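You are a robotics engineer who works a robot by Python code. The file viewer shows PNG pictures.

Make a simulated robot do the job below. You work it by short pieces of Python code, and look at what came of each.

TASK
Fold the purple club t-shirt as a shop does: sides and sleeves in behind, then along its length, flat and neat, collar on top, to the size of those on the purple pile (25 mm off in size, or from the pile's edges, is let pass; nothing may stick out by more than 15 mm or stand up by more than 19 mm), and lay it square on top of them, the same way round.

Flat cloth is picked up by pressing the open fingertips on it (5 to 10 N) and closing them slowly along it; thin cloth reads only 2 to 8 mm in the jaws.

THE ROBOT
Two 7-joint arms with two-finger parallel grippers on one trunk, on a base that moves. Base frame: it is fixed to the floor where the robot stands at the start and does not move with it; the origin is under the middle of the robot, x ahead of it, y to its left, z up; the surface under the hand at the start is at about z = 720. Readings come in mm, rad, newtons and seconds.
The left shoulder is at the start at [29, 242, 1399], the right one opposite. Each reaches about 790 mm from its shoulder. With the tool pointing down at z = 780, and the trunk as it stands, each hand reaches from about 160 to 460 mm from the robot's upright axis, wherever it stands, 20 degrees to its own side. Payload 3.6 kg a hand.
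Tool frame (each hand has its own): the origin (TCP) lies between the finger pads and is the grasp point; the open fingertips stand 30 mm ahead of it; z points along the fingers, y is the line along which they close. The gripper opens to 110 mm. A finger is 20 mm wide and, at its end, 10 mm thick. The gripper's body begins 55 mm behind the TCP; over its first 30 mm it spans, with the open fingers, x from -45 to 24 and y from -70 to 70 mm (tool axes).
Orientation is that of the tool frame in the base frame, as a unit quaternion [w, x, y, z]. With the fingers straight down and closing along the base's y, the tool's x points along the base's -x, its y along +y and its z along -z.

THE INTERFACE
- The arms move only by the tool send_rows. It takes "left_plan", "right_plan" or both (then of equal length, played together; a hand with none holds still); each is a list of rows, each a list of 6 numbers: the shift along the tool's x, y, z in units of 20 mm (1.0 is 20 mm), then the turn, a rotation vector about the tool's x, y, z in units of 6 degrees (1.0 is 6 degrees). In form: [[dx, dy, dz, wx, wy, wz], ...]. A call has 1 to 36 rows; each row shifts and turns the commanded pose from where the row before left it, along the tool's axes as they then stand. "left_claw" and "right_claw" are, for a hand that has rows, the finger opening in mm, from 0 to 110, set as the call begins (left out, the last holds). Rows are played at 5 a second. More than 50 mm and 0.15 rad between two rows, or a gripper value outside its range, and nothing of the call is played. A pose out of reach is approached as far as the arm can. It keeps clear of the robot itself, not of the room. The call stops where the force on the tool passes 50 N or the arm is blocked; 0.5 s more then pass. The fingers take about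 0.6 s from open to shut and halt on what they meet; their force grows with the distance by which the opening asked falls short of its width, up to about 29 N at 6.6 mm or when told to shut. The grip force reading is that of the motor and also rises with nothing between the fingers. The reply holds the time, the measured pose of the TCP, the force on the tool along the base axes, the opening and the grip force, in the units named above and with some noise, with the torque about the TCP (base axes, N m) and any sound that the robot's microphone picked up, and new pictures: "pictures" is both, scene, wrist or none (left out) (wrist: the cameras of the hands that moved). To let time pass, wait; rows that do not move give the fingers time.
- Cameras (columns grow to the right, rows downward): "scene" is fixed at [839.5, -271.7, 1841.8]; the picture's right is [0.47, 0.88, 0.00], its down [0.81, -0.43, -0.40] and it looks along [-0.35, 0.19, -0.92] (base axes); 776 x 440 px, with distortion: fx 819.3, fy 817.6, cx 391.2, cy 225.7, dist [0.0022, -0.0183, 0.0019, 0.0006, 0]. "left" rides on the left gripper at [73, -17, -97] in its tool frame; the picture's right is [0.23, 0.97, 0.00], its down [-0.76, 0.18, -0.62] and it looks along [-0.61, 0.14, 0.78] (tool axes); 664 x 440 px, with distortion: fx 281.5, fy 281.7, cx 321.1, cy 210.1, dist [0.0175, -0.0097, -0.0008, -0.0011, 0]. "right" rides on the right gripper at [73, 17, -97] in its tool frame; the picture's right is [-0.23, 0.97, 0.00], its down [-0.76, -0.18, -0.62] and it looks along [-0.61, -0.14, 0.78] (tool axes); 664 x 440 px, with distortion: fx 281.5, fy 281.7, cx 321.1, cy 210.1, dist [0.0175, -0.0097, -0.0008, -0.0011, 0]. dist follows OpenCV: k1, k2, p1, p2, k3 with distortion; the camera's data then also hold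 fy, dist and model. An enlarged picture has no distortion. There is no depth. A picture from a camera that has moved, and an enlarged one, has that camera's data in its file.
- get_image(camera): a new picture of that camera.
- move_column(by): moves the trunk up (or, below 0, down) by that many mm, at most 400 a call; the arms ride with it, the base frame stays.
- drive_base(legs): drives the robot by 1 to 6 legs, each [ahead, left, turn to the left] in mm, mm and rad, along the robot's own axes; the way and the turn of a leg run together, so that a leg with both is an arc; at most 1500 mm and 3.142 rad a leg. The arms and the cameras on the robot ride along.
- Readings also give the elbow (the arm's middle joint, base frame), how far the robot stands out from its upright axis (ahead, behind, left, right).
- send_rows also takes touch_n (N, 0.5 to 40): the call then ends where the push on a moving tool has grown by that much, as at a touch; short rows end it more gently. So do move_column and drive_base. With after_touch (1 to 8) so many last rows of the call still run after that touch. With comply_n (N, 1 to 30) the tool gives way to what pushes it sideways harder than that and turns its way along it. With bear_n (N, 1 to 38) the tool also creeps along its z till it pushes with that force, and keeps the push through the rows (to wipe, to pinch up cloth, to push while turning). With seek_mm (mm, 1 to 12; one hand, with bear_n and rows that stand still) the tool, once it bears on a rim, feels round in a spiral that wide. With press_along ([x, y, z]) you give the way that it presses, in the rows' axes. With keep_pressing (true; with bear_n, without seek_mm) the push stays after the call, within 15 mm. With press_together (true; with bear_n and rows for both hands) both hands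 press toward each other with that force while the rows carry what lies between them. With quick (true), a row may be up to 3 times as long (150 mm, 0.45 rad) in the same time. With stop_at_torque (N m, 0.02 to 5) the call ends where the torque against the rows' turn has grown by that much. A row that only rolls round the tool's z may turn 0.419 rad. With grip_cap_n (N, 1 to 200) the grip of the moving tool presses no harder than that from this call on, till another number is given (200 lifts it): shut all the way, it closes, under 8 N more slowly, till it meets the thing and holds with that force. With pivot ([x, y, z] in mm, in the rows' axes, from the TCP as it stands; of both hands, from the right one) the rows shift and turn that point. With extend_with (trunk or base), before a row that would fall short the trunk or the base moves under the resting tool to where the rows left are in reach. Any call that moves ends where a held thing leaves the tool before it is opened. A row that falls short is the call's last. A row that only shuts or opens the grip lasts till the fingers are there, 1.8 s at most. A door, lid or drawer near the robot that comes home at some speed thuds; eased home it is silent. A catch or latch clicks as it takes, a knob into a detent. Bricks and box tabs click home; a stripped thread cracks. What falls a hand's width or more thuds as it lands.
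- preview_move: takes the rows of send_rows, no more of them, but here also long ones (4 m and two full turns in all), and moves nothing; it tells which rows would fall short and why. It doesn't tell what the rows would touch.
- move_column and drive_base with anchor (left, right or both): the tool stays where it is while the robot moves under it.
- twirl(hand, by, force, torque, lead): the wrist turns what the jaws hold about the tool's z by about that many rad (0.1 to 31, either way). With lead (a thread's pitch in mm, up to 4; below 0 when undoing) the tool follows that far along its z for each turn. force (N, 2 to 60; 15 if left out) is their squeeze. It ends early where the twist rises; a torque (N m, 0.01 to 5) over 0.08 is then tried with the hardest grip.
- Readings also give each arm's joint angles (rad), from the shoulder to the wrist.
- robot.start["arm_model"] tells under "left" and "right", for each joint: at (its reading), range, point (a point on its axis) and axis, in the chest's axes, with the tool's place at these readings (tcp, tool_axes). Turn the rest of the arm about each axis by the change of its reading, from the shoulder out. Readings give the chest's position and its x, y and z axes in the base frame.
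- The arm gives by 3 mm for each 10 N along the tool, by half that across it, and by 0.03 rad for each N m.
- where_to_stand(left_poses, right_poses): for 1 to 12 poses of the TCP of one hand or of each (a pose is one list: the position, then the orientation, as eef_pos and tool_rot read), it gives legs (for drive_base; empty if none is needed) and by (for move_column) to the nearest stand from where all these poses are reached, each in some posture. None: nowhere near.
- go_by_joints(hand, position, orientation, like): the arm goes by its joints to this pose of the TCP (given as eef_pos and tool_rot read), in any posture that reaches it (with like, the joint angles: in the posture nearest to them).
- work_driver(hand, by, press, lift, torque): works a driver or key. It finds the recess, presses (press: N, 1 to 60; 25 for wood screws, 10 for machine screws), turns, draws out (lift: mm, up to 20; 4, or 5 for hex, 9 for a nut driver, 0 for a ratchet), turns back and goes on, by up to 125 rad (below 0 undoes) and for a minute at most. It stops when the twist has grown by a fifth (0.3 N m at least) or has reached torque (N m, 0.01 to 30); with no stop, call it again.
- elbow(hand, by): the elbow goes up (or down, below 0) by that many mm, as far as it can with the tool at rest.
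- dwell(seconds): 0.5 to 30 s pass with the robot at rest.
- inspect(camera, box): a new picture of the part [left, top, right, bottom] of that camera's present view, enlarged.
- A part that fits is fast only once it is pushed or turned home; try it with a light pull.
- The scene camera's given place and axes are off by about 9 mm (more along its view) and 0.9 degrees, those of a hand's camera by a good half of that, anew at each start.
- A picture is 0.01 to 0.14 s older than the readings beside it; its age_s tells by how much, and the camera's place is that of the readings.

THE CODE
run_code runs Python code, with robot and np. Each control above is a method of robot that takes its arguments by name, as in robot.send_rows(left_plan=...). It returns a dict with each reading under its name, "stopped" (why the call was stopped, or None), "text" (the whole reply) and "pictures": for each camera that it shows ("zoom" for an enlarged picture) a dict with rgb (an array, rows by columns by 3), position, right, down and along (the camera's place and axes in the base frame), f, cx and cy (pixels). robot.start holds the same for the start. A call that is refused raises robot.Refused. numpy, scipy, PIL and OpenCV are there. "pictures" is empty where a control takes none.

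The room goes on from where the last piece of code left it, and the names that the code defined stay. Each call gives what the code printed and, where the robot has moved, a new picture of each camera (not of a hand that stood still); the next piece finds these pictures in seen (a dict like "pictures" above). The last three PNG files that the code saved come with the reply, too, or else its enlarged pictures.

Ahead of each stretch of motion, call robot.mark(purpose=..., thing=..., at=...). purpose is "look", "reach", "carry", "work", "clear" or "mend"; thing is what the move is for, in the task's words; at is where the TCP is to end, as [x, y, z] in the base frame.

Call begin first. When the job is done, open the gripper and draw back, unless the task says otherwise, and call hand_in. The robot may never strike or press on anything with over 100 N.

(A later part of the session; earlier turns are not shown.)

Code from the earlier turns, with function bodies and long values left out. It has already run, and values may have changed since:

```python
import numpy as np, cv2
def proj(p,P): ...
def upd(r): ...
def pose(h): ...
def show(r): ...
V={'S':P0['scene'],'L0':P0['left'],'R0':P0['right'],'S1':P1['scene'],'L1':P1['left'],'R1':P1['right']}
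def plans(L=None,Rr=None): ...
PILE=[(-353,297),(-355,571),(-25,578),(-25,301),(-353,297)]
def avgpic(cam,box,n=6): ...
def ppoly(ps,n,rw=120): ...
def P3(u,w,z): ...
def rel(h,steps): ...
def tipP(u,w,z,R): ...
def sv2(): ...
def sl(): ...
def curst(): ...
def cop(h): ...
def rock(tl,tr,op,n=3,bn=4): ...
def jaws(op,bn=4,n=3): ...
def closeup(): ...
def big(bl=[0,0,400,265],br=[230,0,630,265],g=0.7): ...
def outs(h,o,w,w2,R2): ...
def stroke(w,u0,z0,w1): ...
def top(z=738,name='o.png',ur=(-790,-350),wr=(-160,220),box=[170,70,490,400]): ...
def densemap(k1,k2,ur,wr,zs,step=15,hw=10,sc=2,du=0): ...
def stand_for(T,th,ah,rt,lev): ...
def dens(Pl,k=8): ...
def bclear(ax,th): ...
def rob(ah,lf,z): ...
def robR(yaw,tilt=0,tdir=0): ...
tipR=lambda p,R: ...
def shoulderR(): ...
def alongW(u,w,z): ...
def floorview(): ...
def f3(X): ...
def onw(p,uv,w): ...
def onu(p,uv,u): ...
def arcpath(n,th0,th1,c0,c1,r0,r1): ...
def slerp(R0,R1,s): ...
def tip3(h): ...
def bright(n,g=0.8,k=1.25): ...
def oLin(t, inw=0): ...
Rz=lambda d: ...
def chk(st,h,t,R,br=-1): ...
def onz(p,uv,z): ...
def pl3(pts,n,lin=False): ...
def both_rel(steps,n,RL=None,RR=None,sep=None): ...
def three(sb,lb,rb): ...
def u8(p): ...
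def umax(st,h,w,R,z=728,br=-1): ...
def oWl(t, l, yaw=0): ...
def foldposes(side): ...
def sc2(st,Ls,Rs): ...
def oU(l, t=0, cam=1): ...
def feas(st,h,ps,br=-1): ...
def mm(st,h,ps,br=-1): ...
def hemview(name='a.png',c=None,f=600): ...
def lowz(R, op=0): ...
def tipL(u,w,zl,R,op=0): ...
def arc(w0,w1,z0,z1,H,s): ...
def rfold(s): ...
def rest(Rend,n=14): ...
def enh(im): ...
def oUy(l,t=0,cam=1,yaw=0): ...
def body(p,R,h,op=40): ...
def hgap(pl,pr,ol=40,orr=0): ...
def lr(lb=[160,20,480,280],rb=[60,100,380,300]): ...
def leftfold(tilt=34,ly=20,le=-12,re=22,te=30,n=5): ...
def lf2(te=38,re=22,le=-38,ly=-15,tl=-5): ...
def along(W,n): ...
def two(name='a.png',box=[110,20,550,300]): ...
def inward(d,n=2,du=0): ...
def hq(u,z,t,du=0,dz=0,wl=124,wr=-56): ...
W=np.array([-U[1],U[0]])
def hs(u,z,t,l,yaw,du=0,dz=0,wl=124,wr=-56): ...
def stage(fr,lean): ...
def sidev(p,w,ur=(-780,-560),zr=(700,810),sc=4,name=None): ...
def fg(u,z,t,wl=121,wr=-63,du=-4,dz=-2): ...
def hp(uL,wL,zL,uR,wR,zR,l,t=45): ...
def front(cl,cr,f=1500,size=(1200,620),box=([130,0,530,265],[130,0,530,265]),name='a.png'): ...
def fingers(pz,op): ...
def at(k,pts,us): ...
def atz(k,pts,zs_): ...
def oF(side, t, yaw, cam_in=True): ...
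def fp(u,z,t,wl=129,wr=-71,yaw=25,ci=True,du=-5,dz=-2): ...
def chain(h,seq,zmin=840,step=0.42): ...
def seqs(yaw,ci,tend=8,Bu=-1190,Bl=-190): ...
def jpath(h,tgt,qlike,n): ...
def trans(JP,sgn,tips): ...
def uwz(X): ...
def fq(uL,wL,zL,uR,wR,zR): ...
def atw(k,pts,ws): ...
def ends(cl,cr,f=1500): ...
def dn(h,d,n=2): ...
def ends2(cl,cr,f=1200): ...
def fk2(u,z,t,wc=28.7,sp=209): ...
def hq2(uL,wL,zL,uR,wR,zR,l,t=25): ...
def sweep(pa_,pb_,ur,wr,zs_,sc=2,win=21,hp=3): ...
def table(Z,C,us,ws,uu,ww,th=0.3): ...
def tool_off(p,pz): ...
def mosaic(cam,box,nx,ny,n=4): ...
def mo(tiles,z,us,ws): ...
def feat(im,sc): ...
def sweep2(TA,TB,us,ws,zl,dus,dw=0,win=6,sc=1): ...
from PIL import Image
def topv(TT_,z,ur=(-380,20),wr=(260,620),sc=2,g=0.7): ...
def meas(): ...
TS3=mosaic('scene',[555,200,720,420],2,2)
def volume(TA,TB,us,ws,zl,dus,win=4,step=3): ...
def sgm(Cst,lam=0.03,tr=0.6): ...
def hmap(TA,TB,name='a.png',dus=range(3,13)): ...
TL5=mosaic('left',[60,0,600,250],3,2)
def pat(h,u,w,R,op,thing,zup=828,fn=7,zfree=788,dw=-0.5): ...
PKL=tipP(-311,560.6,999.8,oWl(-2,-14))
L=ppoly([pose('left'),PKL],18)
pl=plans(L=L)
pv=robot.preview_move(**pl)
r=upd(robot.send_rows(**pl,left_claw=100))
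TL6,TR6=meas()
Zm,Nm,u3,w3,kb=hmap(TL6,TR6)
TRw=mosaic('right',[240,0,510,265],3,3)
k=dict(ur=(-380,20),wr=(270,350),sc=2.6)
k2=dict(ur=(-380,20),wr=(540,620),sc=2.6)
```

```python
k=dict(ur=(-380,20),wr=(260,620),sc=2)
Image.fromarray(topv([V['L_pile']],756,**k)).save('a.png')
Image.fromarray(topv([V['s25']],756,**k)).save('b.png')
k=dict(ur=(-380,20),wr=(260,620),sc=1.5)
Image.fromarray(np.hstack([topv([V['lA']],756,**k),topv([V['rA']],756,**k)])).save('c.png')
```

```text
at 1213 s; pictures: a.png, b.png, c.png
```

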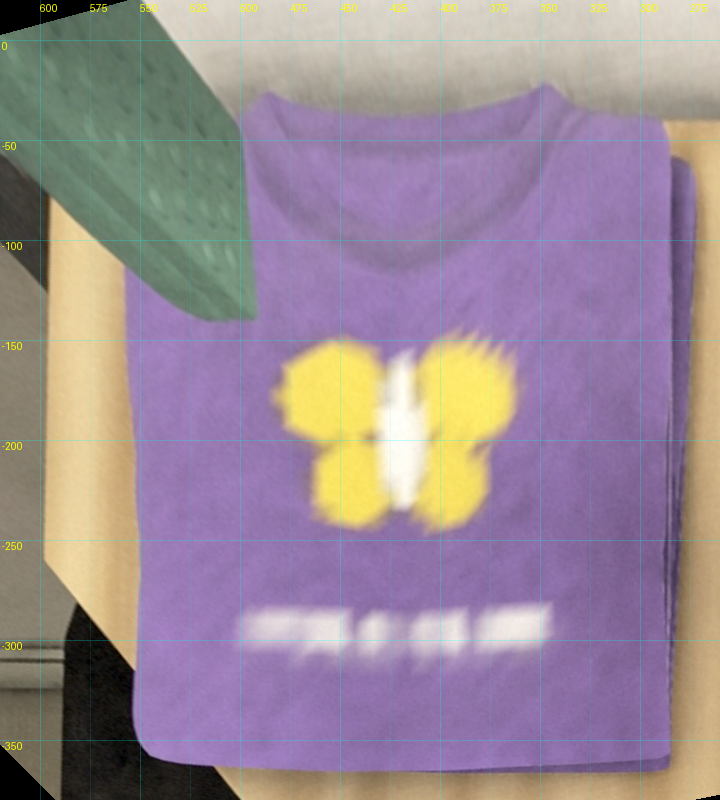

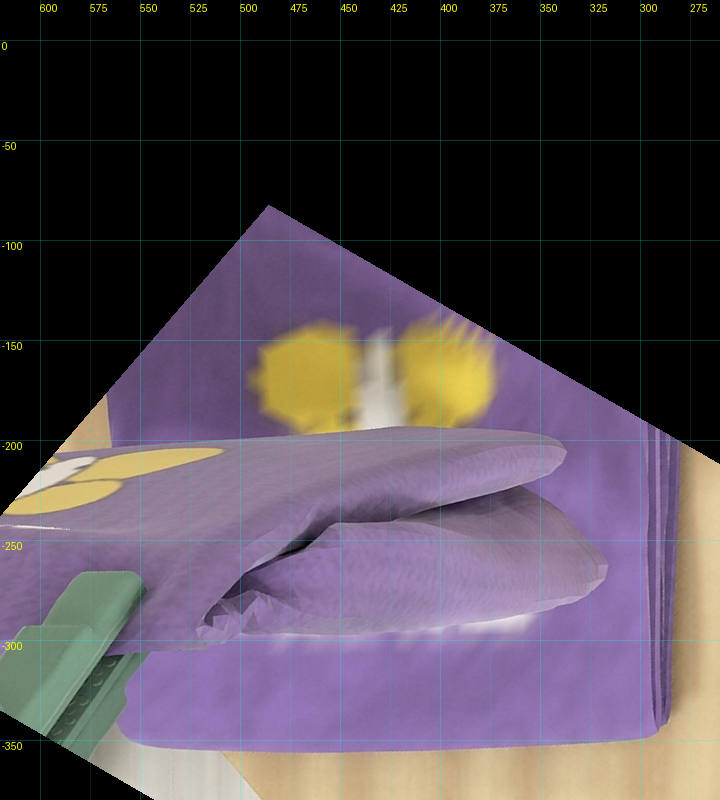

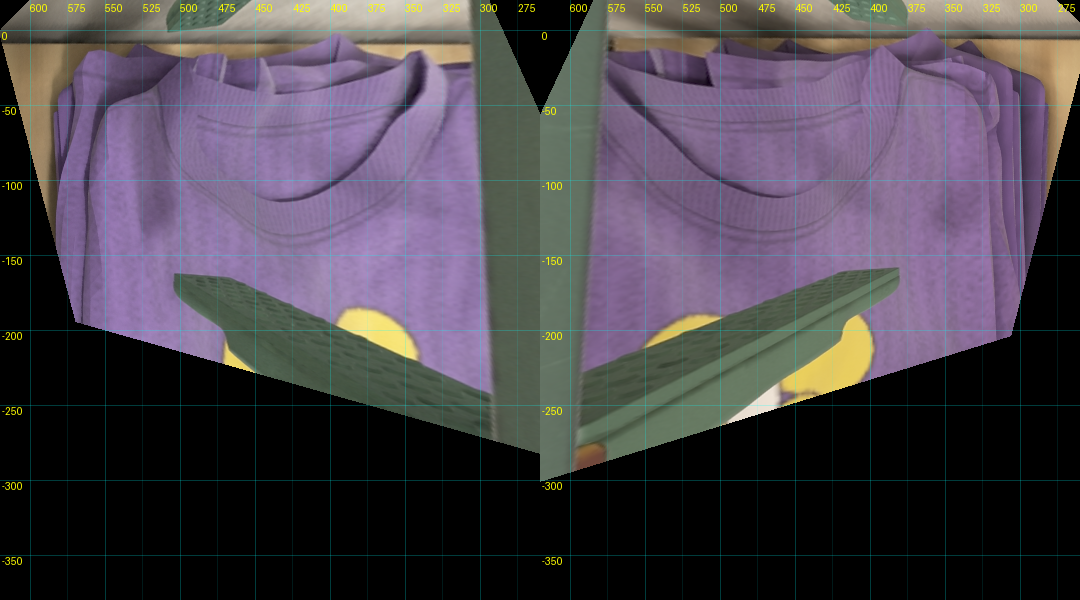

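```python
TLd=mosaic('left',[330,60,664,400],2,2,n=2); TRd=mosaic('right',[480,0,664,260],1,2,n=2)
k=dict(ur=(-400,60),wr=(600,1000),sc=1.4,g=0.8)
Image.fromarray(np.hstack([topv(TLd,780,**k),topv(TRd,780,**k)])).save('a.png')
RL=oWl(0,-30,90); print((RL[:2,2]@W[:2]).round(2),RL[2,2].round(2),'x',(RL[:2,0]@W[:2]).round(2),RL[2,0].round(2))
ps=[pose('left'),tipP(-200,612,860,oWl(0,-26,80)),tipP(-185,608,800,RL),tipP(-185,604,769,RL),tipP(-185,566,771,RL)]
L=ppoly(ps,34); pv=robot.preview_move(**plans(L=L)); print(pv['text'][:600]); print(fingers(ps[-2],90))
```

```text
-0.5 -0.87 x -0.87 0.5
every row is in reach
[[-140.0, 613.0, 764.0], [-140.0, 595.0, 774.0], [-230.0, 613.0, 764.0], [-230.0, 595.0, 774.0]]
at 1213 s; pictures: scene, a.png
```

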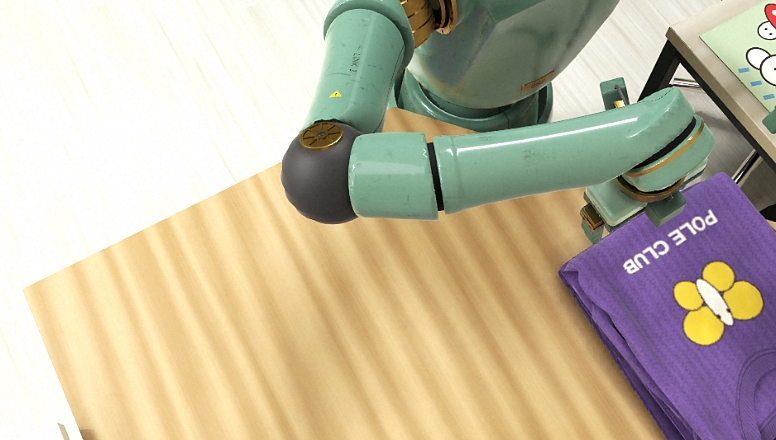

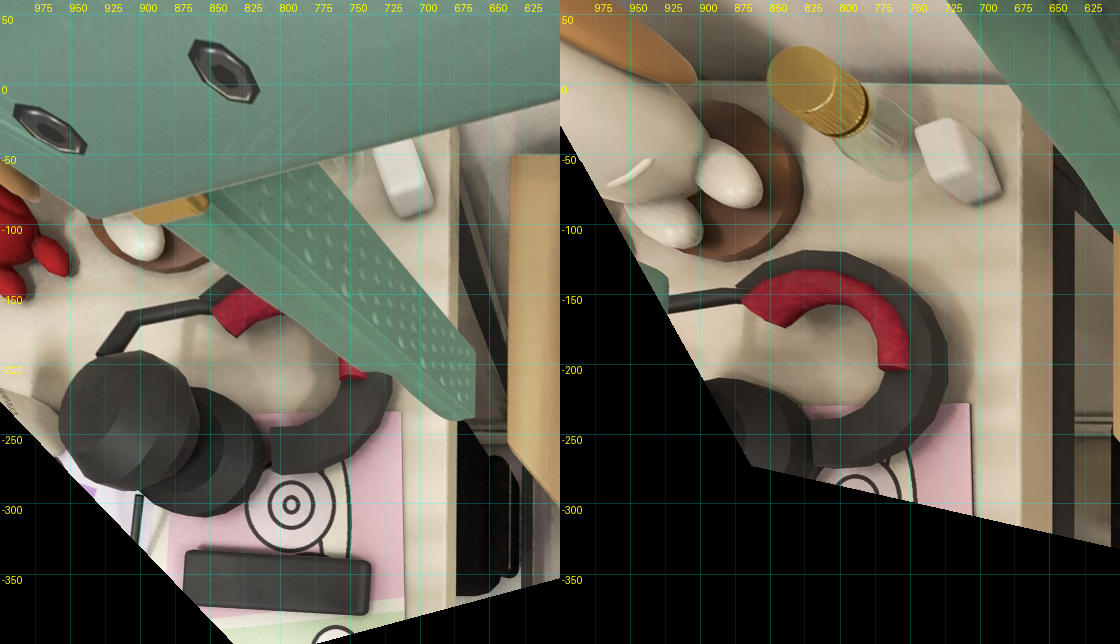

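```python
ps=[pose('left'),tipP(-205,604,880,oWl(0,-24,76)),tipP(-185,607,805,RL),tipP(-185,605,770,RL)]
robot.mark(purpose="reach",thing="purple club t-shirt, left hem roll",at=list(map(float,ps[-1][0])))
L=ppoly(ps,28); pl=plans(L=L); pv=robot.preview_move(**pl); assert 'every row' in pv['text']
r=upd(robot.send_rows(**pl,left_claw=90)); show(r); print(tip3('left'))
c=avgpic('left',[60,0,600,300]); Image.fromarray(u8(c)['rgb']).save('c.png'); bright('c.png')
c=avgpic('right',[380,0,600,200]); Image.fromarray(u8(c)['rgb']).save('b.png'); bright('b.png')
```

```text
t 1219.3 stopped: None
left [723.2 440.  796.5] z [ 0.02 -0.5  -0.87] y [-1.   -0.04 -0.  ] F [-0.3, 0.2, -0.4] open 91.7 grip 0.1 elbow [490.0, 681.1, 1060.9] q [1.937, 0.723, -1.995, 1.475, 2.454, -1.063, 2.321]
right [ 617.   129.  1029.5] z [-0.05  0.24 -0.97] y [-0.04  0.97  0.24] F [0.1, -0.1, -0.5] open 100.3 grip 0.0 elbow [502.1, -174.0, 1170.1] q [2.344, 0.726, -1.655, 1.888, 2.672, -1.78, 1.723]
base [133.5, 234.8, 0.042] chest [239.7, 240.9, 1059.2] [0.9575, 0.0445, -0.2849] travel [-173.0, 591.0] out [660.0, 320.0, 500.0, 490.0]
["left joints allow a turn about the tool's z of: [5.76, -1.047]"]
[-184.19928075  604.34022393  770.51907275]
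at 1219 s; pictures: scene, left, c.png, b.png
```

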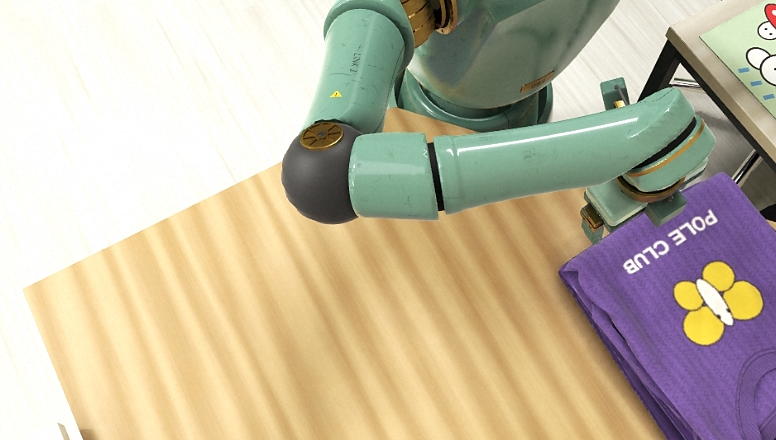

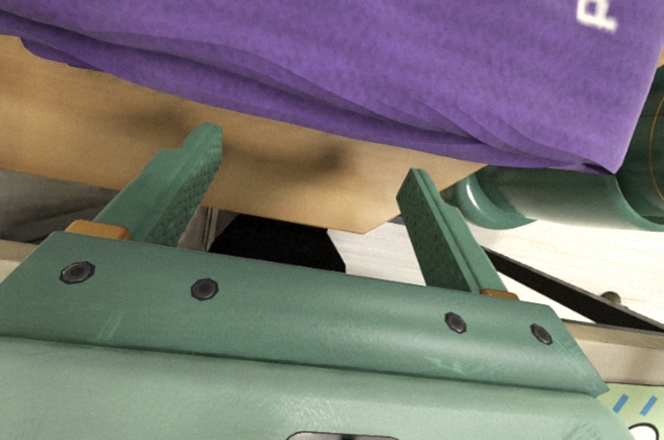

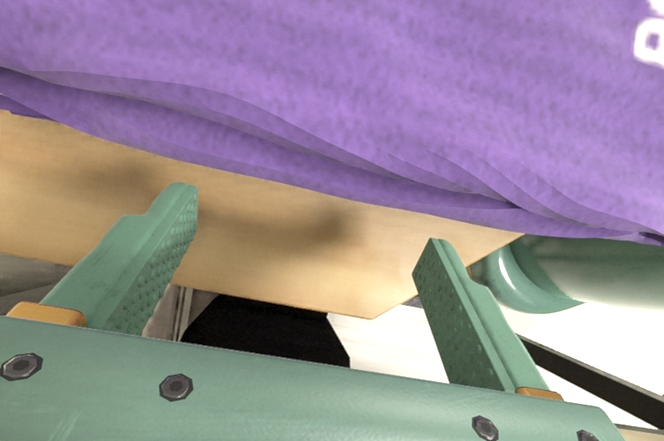

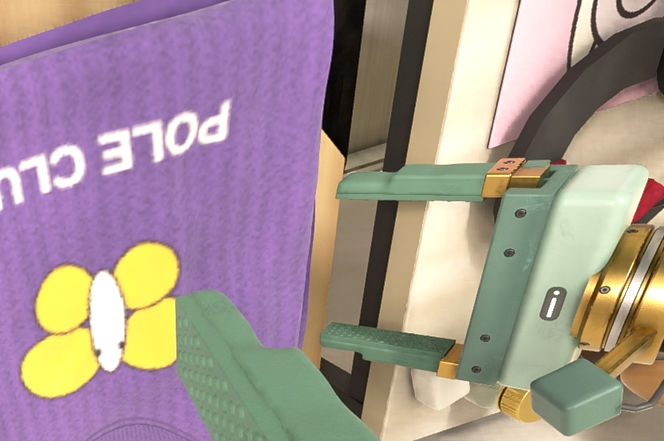

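```python
TL7=mosaic('left',[0,0,664,220],3,1)
robot.mark(purpose="work",thing="purple club t-shirt, left hem roll tucked in",at=list(map(float,tipP(-184,563,772,RL)[0])))
r=upd(robot.send_rows(left_plan=rel('left',[(0,-4.1,0)]*5+[(0,-4.1,0.4)]*5),touch_n=3)); show(r); print(tip3('left'))
c=avgpic('left',[60,0,600,300]); Image.fromarray(u8(c)['rgb']).save('c.png'); bright('c.png')
c=avgpic('right',[380,0,600,200]); Image.fromarray(u8(c)['rgb']).save('b.png'); bright('b.png')
```

```text
t 1221.6 stopped: None
left [725.1 399.3 798.8] z [ 0.02 -0.5  -0.87] y [-1.   -0.04  0.  ] F [-0.6, 1.0, 0.1] open 88.6 grip 0.1 elbow [506.1, 659.9, 1064.1] q [1.943, 0.637, -1.993, 1.482, 2.419, -1.018, 2.402]
right [ 617.1  129.  1029.4] z [-0.05  0.24 -0.97] y [-0.04  0.97  0.24] F [0.2, -0.2, -0.4] open 100.3 grip 0.2 elbow [502.1, -174.0, 1170.1] q [2.344, 0.726, -1.655, 1.888, 2.672, -1.78, 1.723]
base [133.5, 234.8, 0.042] chest [239.7, 241.0, 1059.2] [0.9575, 0.0445, -0.285] travel [-173.0, 591.0] out [660.0, 320.0, 480.0, 490.0]
["left joints allow a turn about the tool's z of: [5.76, -0.873]"]
[-184.12276927  563.59782176  772.81828931]
at 1222 s; pictures: scene, left, c.png, b.png
```

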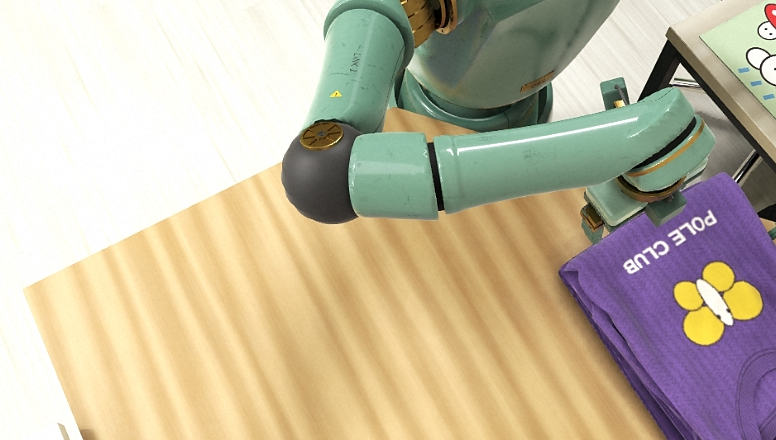

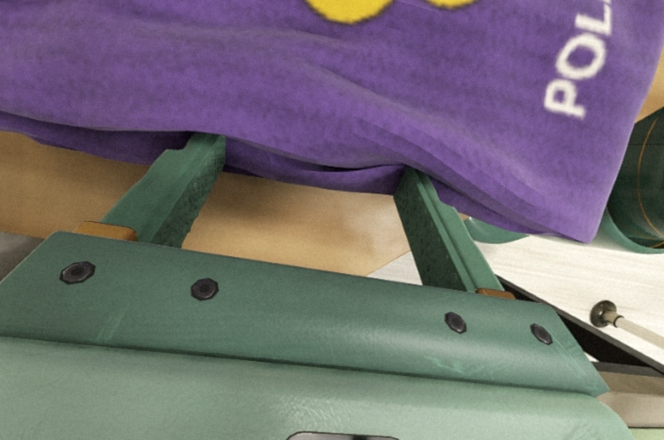

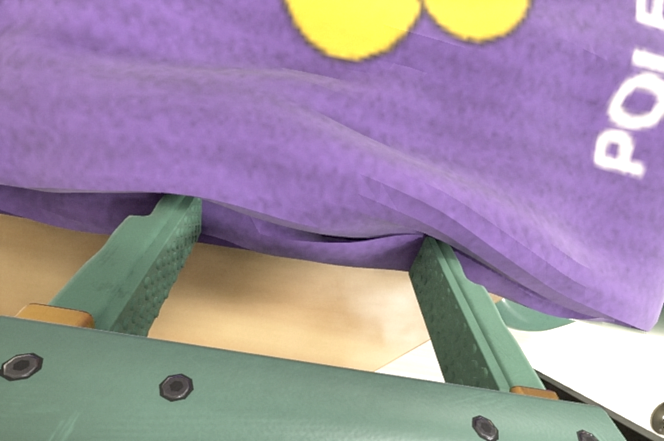

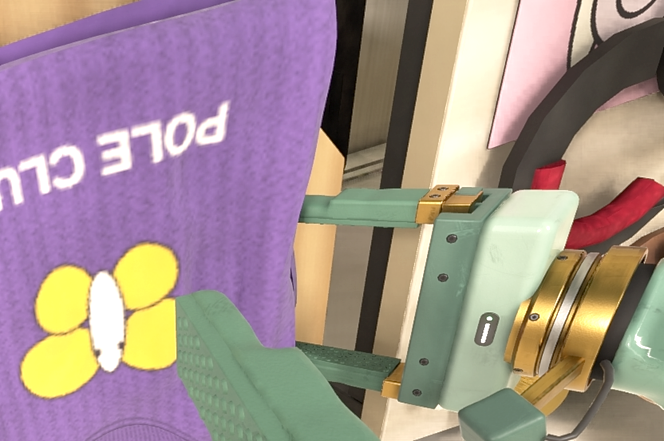

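```python
t=tip3('left'); p0=pose('left')
ps=[p0,tipP(t[0],t[1]+1,t[2]+8,RL),tipP(t[0],t[1]+13,t[2]+30,RL),tipP(-185,590,835,oWl(0,-26,90))]
L=ppoly(ps,14); pl=plans(L=L); pv=robot.preview_move(**pl); assert 'every row' in pv['text']
r=upd(robot.send_rows(**pl)); print(r['stopped'],tip3('left'))
TL8=mosaic('left',[0,0,664,220],3,1); TR8=mosaic('right',[245,0,505,265],2,2)
print(uwz(np.array(TL7[0]['position'])),uwz(np.array(TL8[0]['position'])))
k2=dict(ur=(-380,20),wr=(500,620),sc=2.4)
Image.fromarray(np.hstack([topv(TL6,770,**k2),topv(TL7,770,**k2),topv(TL8,770,**k2)])).save('a.png')
k2=dict(ur=(-380,20),wr=(470,620),sc=2.4)
Image.fromarray(np.hstack([topv(TR6,790,**k2),topv(TR8,790,**k2)])).save('b.png')
```

```text
None [-185.52218655  590.28720134  834.41321179]
[[-169.63957881  606.18740314  911.79834411]] [[-171.9455167   582.62590371  975.92384405]]
at 1225 s; pictures: scene, left, a.png, b.png
```

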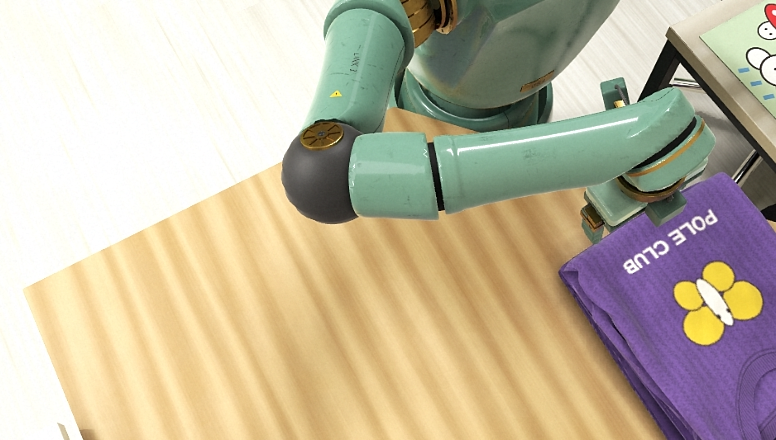

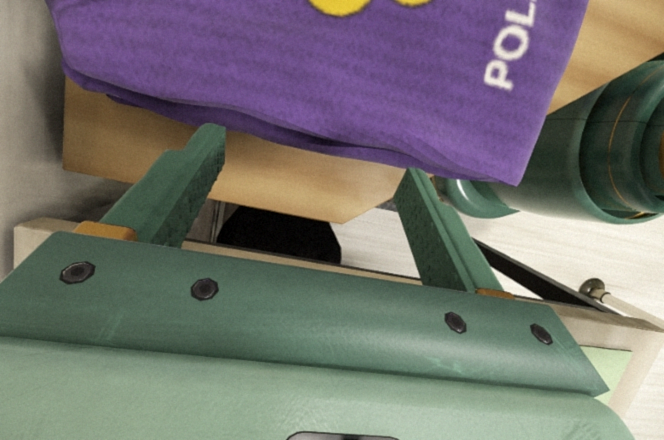

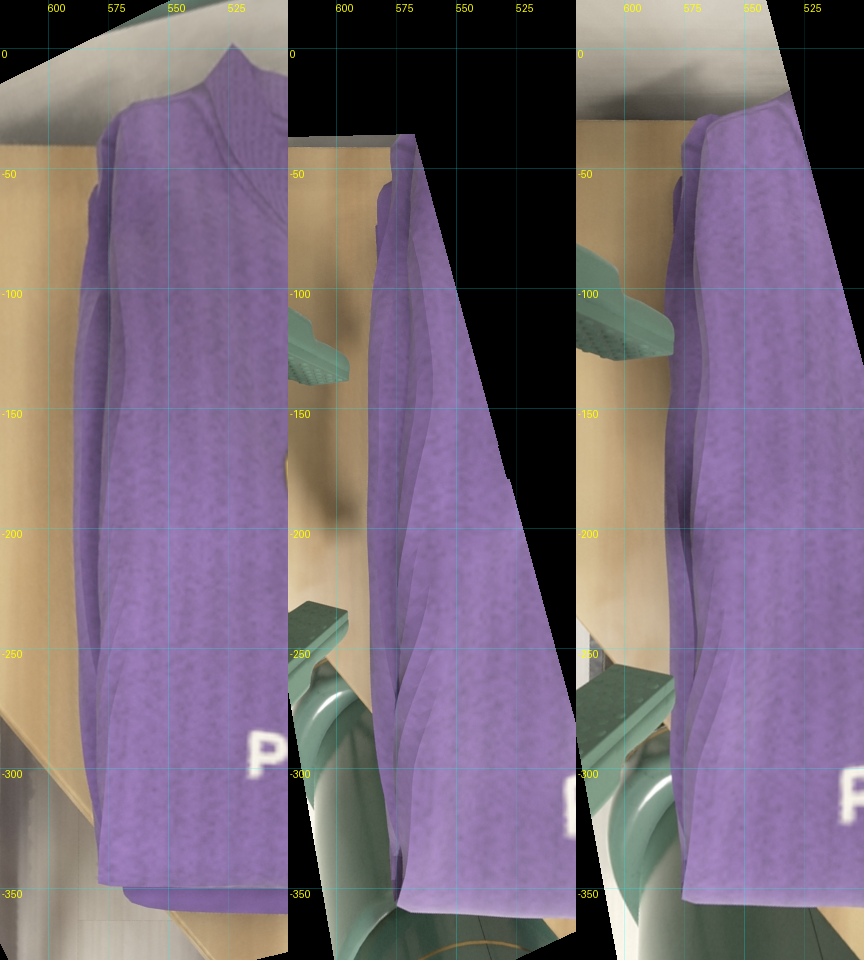

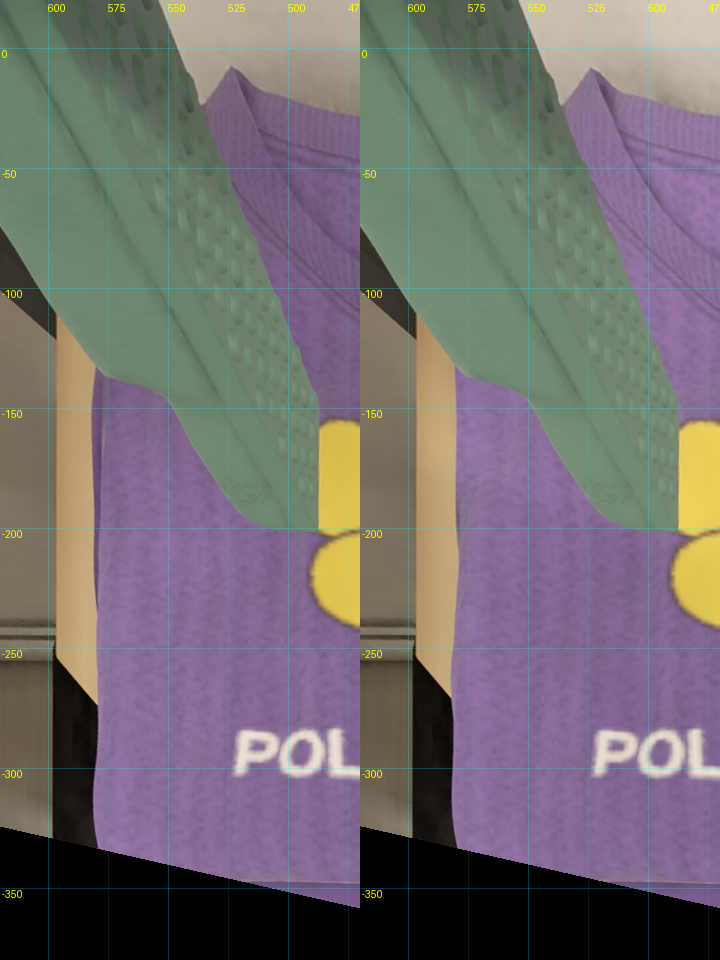

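```python
Zm8,Nm8,u3,w3,kb=hmap(TL8,TR8,dus=range(4,22))
table(Zm8,Nm8,u3,w3,range(-120,-360,-15),[575,570,565,560,555,550,545,540,530,520,510,500,490],0.2); print(np.median(kb[Nm8>0.4])+4)
table(Zm,Nm,u3,w3,range(-120,-360,-15),[575,570,565,560,555,550,545,540,530,520,510,500,490],0.2)
```

```text
575  570  565  560  555  550  545  540  530  520  510  500  490
 -120    .    .    .    .    .    .    .    .    .    .  762    .    .
 -135    .    .    .    .    .    .    .    .    .    .    .    .    .
 -150  777  777  780  783    .    .    .    .    .    .    .  760    .
 -165  792  794  777  800  786  799  799    .    .    .    .    .    .
 -180  791  792    .  799  800  800  800  800  811    .    .  760    .
 -195  790  774  776    .  786  765  765  782  782  764    .    .  771
 -210  780  779  788  787  787  785  784  781  780  779  778  789  778
 -225  782  794  789  788  787  782  782  781  779  778  778  789  783
 -240  773  796  803  789  787  768  768  782  779  778  779  781  768
 -255  776  795  805  771  770  770  769  767  780  780  780  781  782
 -270  773  790  801  770  770  770  769  768  781  780  780  780  767
 -285  773  800  800  765  768  768  768  781  782  780  780  779  781
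 -300  774  799  800  769  767  767  767  768  784  806  808  812  774
 -315    .  798  798  768  769  793  794  768  783  784  787  776  786
 -330    .  795  767  767  766  767  767  768  768  767  769  768  768
 -345    .  773  776  765  766  768  768  768  767  767  768  768  768
11.0
       575  570  565  560  555  550  545  540  530  520  510  500  490
 -120    .    .    .    .    .    .    .    .    .    .    .  783  781
 -135    .    .    .    .    .    .    .    .    .    .    .    .  781
 -150  766  776  778  780    .    .    .    .    .    .    .    .  782
 -165  791  792  795  796  796  796  796    .    .    .    .    .  775
 -180  790  792  795  795  795  796  796  796    .    .    .    .  771
 -195  777  793  793  793  794  794  795  795  793    .    .    .  779
 -210  778  793  793  793  792  792  791  790  790  790  788  786    .
 -225  780  795  795  794  793  791  790  789  788  788  788  787    .
 -240  783  797  796  795  793  791  791  790  789  789  789  789    .
 -255  782    .  795  795  793  792  792  792  791  790  790  790  792
 -270    .  795  794  794  793  792  792  792  792  792  789  789  790
 -285  792  794  793  793  792  791  791  791  792  792  789  788  790
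 -300  793  794  793  793  792  791  791  791  792  793  794    .  792
 -315  795  794  793  792  792  792  792  792  793  794  794  794  793
 -330  793  793  793  792  792  792  792  792  792  793  793  794  792
 -345    .    .    .    .    .  788  791  771  771  791  791  791  790
at 1225 s; pictures: a.png
```

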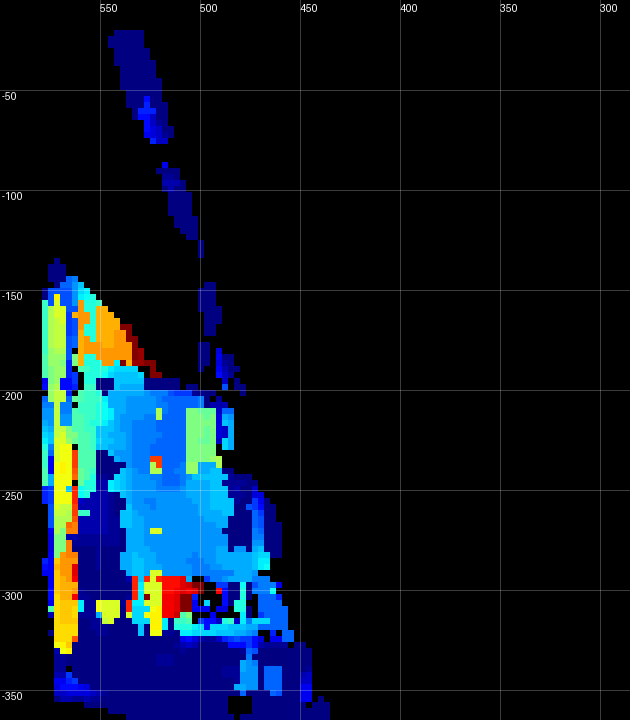

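```python
r=pat('left',-193,551,oWl(0,-4,88),96,"purple club t-shirt, left edge patted flat",zup=826,dw=-0.7)
robot.mark(purpose="clear",thing="purple club t-shirt",at=list(map(float,PKL[0])))
r=upd(robot.send_rows(left_plan=rel('left',[(0,0,2),(0,0,4),(0,0,6),(0,0,8),(0,0,10),(0,0,14),(-2,2,18)])))
L=ppoly([pose('left'),PKL],20); pl=plans(L=L); pv=robot.preview_move(**pl); assert 'every row' in pv['text']
r=upd(robot.send_rows(**pl,left_claw=100)); show(r)
TL9,TR9=meas()
Zm9,Nm9,u3,w3,kb=hmap(TL9,TR9)
table(Zm9,Nm9,u3,w3,range(-40,-360,-20),[575,570,560,550,540,530,520,500,480,440,400,380,360,350,340,330,320,310],0.2)
print(np.percentile(Zm9[Nm9>0.3],[5,25,50,75,90,95,99]))
k2=dict(ur=(-380,20),wr=(500,620),sc=2.4)
Image.fromarray(np.hstack([topv(TL6,770,**k2),topv(TL9,770,**k2)])).save('b.png')
```

```text
None [-0.2, 0.1, -0.4] [-192.80616897  551.21000467  787.96915811]
stopped in row 11 (left hand): the force on the tool changed by as much as was asked; the commanded pose now lies on the row's line, as far along as the tool got [-0.8, 0.0, 3.9] [-192.21971952  548.49934626  769.37492762]
t 1238.2 stopped: None
left [ 599.6  383.2 1028.7] z [-0.02 -0.24 -0.97] y [-0.04  0.97 -0.24] F [-0.6, 0.2, -0.8] open 99.7 grip 0.0 elbow [459.0, 677.9, 1177.0] q [2.381, 0.723, -1.695, 1.913, 2.669, -1.733, 1.705]
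right [ 617.   129.  1029.4] z [-0.05  0.24 -0.97] y [-0.04  0.97  0.24] F [0.0, 0.0, -0.5] open 100.3 grip 0.2 elbow [502.1, -174.0, 1170.1] q [2.344, 0.726, -1.655, 1.888, 2.67, -1.778, 1.723]
base [133.5, 234.8, 0.042] chest [239.6, 241.0, 1059.5] [0.9576, 0.0444, -0.2846] travel [-173.0, 590.0] out [540.0, 320.0, 490.0, 490.0]
["left joints allow a turn about the tool's z of: [5.411, -1.745]"]
       575  570  560  550  540  530  520  500  480  440  400  380  360  350  340  330  320  310
  -40    .    .    .    .    .    .  791  787  784  775  776  781  780  780  782    .    .    .
  -60    .    .    .    .    .    .  791  787  783  775  778  779  780  780    .    .    .    .
  -80    .    .    .    .    .    .    .  786  778  771  777  778  780  765    .    .    .    .
 -100    .    .    .    .    .    .    .  787  778  773  778  779  765    .    .    .    .    .
 -120    .    .    .    .    .    .    .  784  780  775  779  779    .    .    .    .    .    .
 -140  766  765    .    .    .    .    .    .  781  777  778  779    .    .    .    .    .    .
 -160  791  792  796  796    .    .    .    .  775  777  767  773    .    .    .    .    .    .
 -180  790  793  796  796  796    .    .    .  766  781  778  764    .    .    .  794  790    .
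 -200  778  777  794  793  794  795    .    .  784  782  781  763  760    .  781  790  791  776
 -220  776  776  791  789  789  792  793  789  790  783    .  782  779  778  781  787  792  777
 -240  775  777  789  787  787  789  792  790  789  782  785  785  779  778  781  788  793  781
 -260  778  778  791  787  786  789  792  794  790  784  784  786  780  778  782  789  791  776
 -280  761  794  793  788  788  791  794  797  792  783  782  784  782  781  783  787  788  772
 -300  763  797  794  790  789  791  795  795    .  783  779  781  784  784  785  787  788  771
 -320  794  795  794  793  793  793  794  795  791  782  781  785  789  789  789  790  790    .
 -340    .    .    .  793  792  792  792  792  790  786  783  785    .    .    .    .    .    .
[766. 778. 782. 789. 793. 795. 798.]
at 1238 s; pictures: scene, left, a.png, b.png
```

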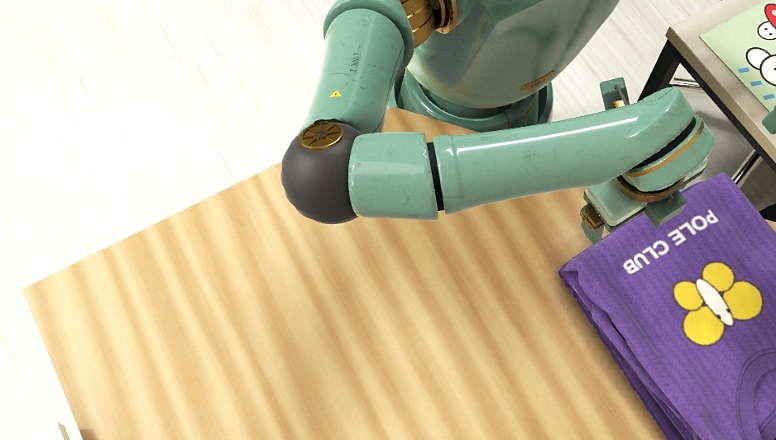

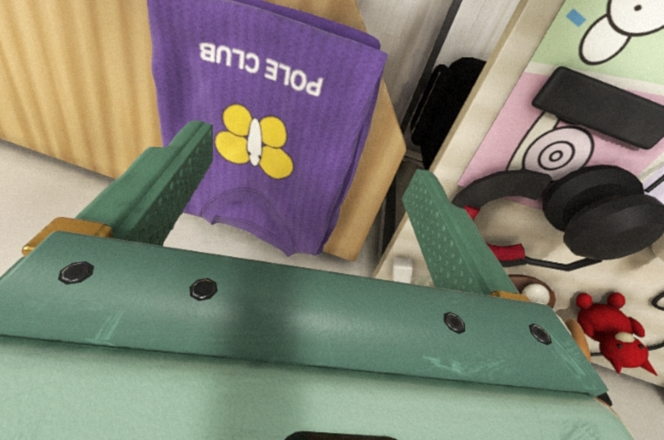

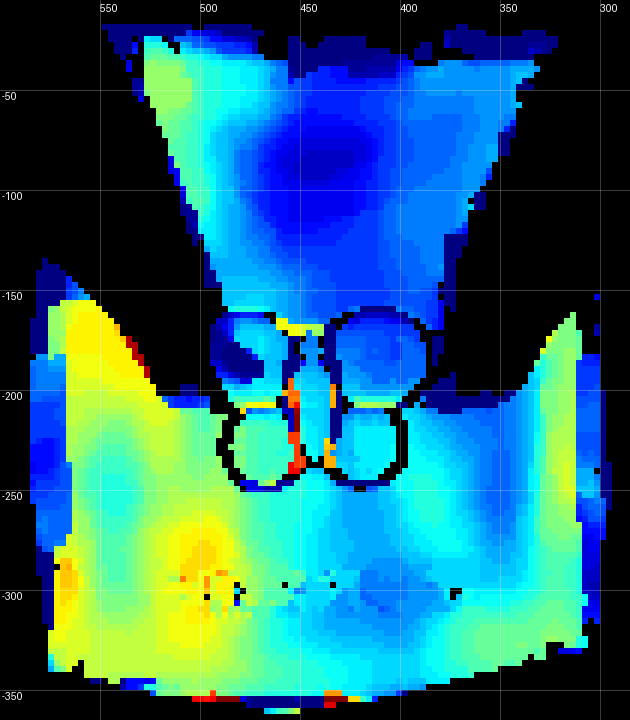

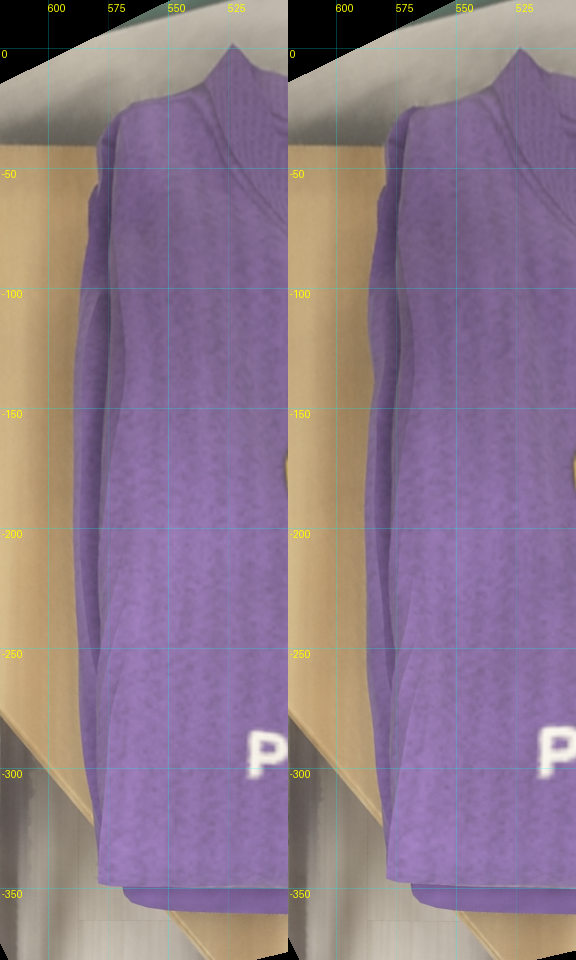

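```python
RS=oWl(3,62)
ps=[pose('right'),tipP(-245,285,880,oWl(3,48)),tipP(-232,287,815,RS),tipP(-230,291,789,RS)]
robot.mark(purpose="reach",thing="purple club t-shirt, right hem roll",at=list(map(float,ps[-1][0])))
L=ppoly(ps,26); pl=plans(Rr=L); pv=robot.preview_move(**pl); print(pv['text'][:400]); print(fingers(ps[-1],34),fingers(ps[-1],54))
ps2=ps+[tipP(-230,338,790,RS)]; pv2=robot.preview_move(**plans(Rr=ppoly(ps2,32))); print(pv2['text'][:400])
if 'every row' in pv['text'] and 'every row' in pv2['text']:
    r=upd(robot.send_rows(**pl,right_claw=34)); show(r); print(tip3('right'))
    c=avgpic('right',[160,20,500,270]); Image.fromarray(u8(c)['rgb']).save('c.png'); bright('c.png')
    a=avgpic('scene',[552,230,690,380]); Image.fromarray(u8(a)['rgb']).save('a.png')
```

```text
every row is in reach
[[-220.0, 283.0, 774.0], [-240.0, 283.0, 774.0], [-220.0, 299.0, 804.0], [-240.0, 299.0, 804.0]] [[-220.0, 278.0, 765.0], [-240.0, 279.0, 765.0], [-220.0, 303.0, 813.0], [-240.0, 304.0, 813.0]]
every row is in reach
t 1243.9 stopped: None
left [ 599.6  383.  1028.4] z [-0.03 -0.24 -0.97] y [-0.04  0.97 -0.24] F [-0.3, 0.4, -0.7] open 99.7 grip 0.0 elbow [460.0, 676.9, 1176.8] q [2.381, 0.721, -1.695, 1.913, 2.669, -1.733, 1.703]
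right [691.2  83.2 803.1] z [ 0.01  0.88 -0.47] y [-0.02  0.47  0.88] F [-0.4, 1.0, -0.9] open 33.3 grip 0.0 elbow [450.0, -236.1, 955.8] q [1.295, 0.986, -1.3, 1.616, 2.627, -1.033, 0.407]
base [133.5, 234.8, 0.042] chest [239.6, 240.9, 1059.7] [0.9577, 0.0445, -0.2844] travel [-173.0, 590.0] out [590.0, 320.0, 490.0, 560.0]
["right joints allow a turn about the tool's z of: [2.793, -4.538]"]
[-229.90387551  290.68327291  789.02345106]
at 1244 s; pictures: scene, right, c.png, a.png
```

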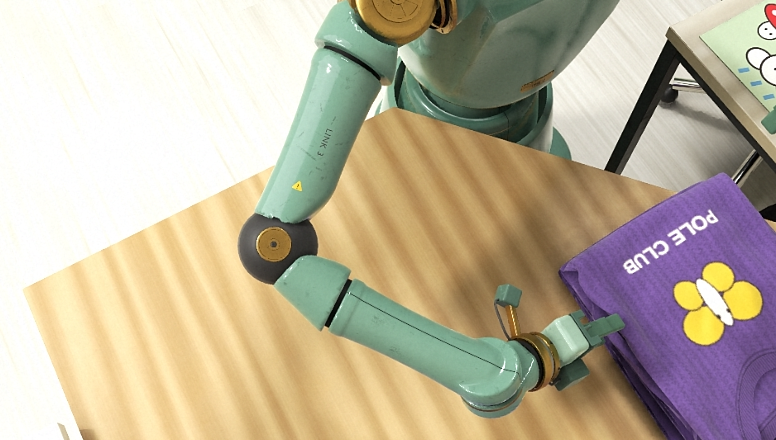

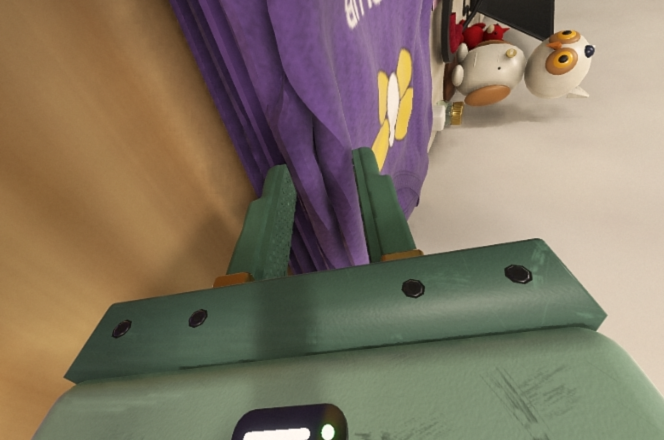

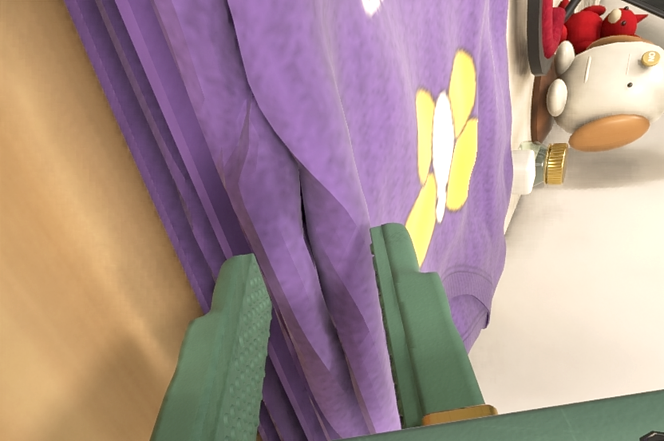

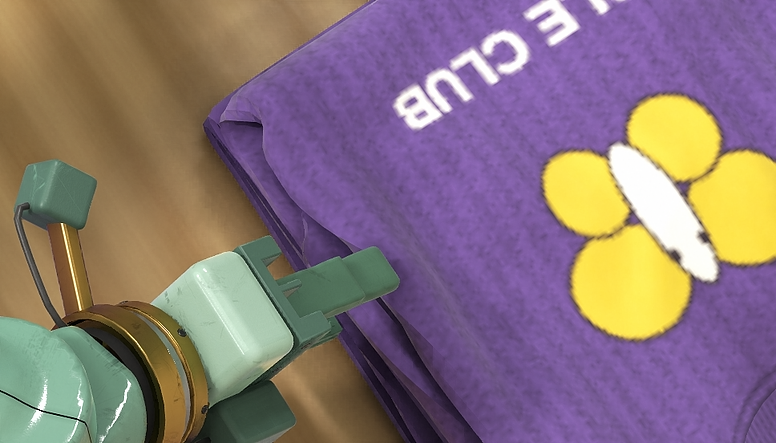

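```python
TR10=mosaic('right',[160,0,460,280],2,2)
robot.mark(purpose="work",thing="purple club t-shirt, right hem roll tucked in",at=list(map(float,tipP(-230,338,791,RS)[0])))
r=upd(robot.send_rows(right_plan=rel('right',[(0,4.0,0)]*6+[(0,4.0,0.4)]*6),touch_n=3)); show(r); print(tip3('right'))
c=avgpic('right',[160,20,500,270]); Image.fromarray(u8(c)['rgb']).save('c.png'); bright('c.png')
a=avgpic('scene',[552,230,690,380]); Image.fromarray(u8(a)['rgb']).save('a.png')
```

```text
t 1246.7 stopped: None
left [ 599.5  383.  1028.6] z [-0.03 -0.24 -0.97] y [-0.04  0.97 -0.24] F [-0.3, 0.2, -0.7] open 99.7 grip 0.1 elbow [460.2, 677.1, 1177.7] q [2.381, 0.721, -1.695, 1.913, 2.669, -1.733, 1.703]
right [689.1 131.1 806.2] z [ 0.01  0.88 -0.47] y [-0.02  0.47  0.88] F [-0.3, 0.3, -0.3] open 33.3 grip 0.1 elbow [468.0, -219.2, 950.0] q [1.321, 0.906, -1.33, 1.663, 2.506, -0.923, 0.496]
base [133.5, 234.8, 0.042] chest [239.5, 240.9, 1059.7] [0.9577, 0.0445, -0.2843] travel [-173.0, 590.0] out [590.0, 320.0, 490.0, 540.0]
["right joints allow a turn about the tool's z of: [2.793, -4.014]"]
[-229.9543489   338.62925765  792.12345106]
at 1247 s; pictures: scene, right, c.png, a.png
```

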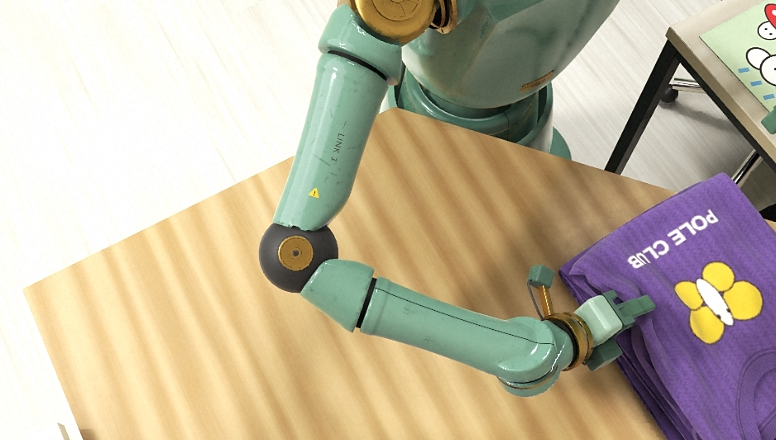

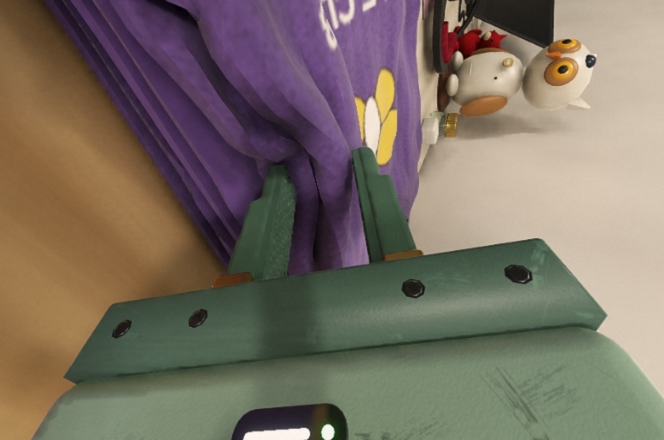

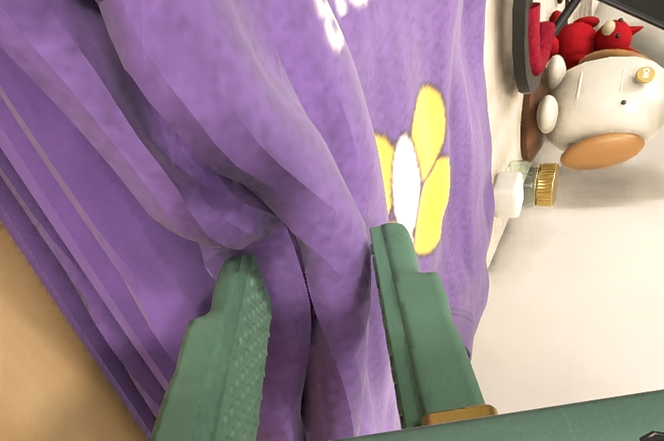

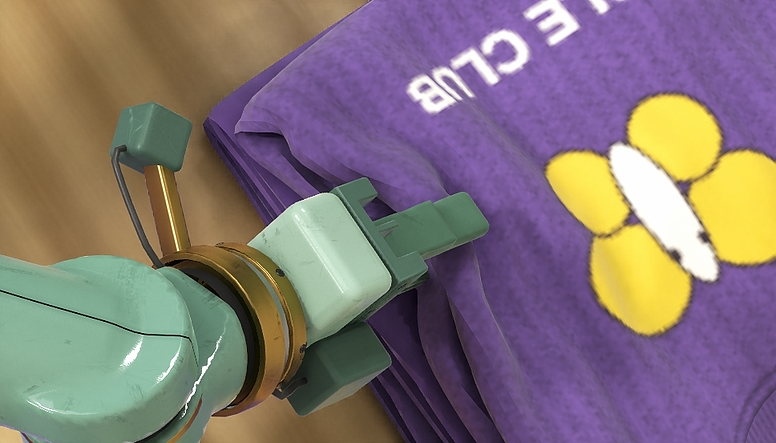

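```python
t=tip3('right'); p0=pose('right'); R0=p0[1]
ps=[p0,tipP(t[0],t[1]-1,t[2]+7,R0),tipP(t[0],t[1]-15,t[2]+21,R0),tipP(t[0]-6,t[1]-24,t[2]+42,oWl(7,48)),tipP(-262,318,865,oWl(10,22))]
L=ppoly(ps,18); pl=plans(Rr=L); pv=robot.preview_move(**pl); assert 'every row' in pv['text']
r=upd(robot.send_rows(**pl)); print(r['stopped'],tip3('right'))
TR11=mosaic('right',[180,10,420,270],2,2); TL11=mosaic('left',[130,0,400,265],2,2); TS11=mosaic('scene',[555,200,720,420],2,2)
print(uwz(np.array(TR11[0]['position'])))
k=dict(ur=(-380,-20),wr=(260,420),sc=2.4)
Image.fromarray(np.hstack([topv(TL9,795,**k),topv(TL11,795,**k)])).save('a.png')
Image.fromarray(np.hstack([topv(TS3,770,**k),topv(TS11,770,**k)])).save('b.png')
Image.fromarray(np.hstack([topv(TR9,770,**k),topv(TR11,770,**k)])).save('c.png')
```

```text
None [-262.57995329  317.36066427  864.72776174]
[[-359.60613135  290.62950925  977.0730194 ]]
at 1251 s; pictures: scene, right, a.png, b.png, c.png
```

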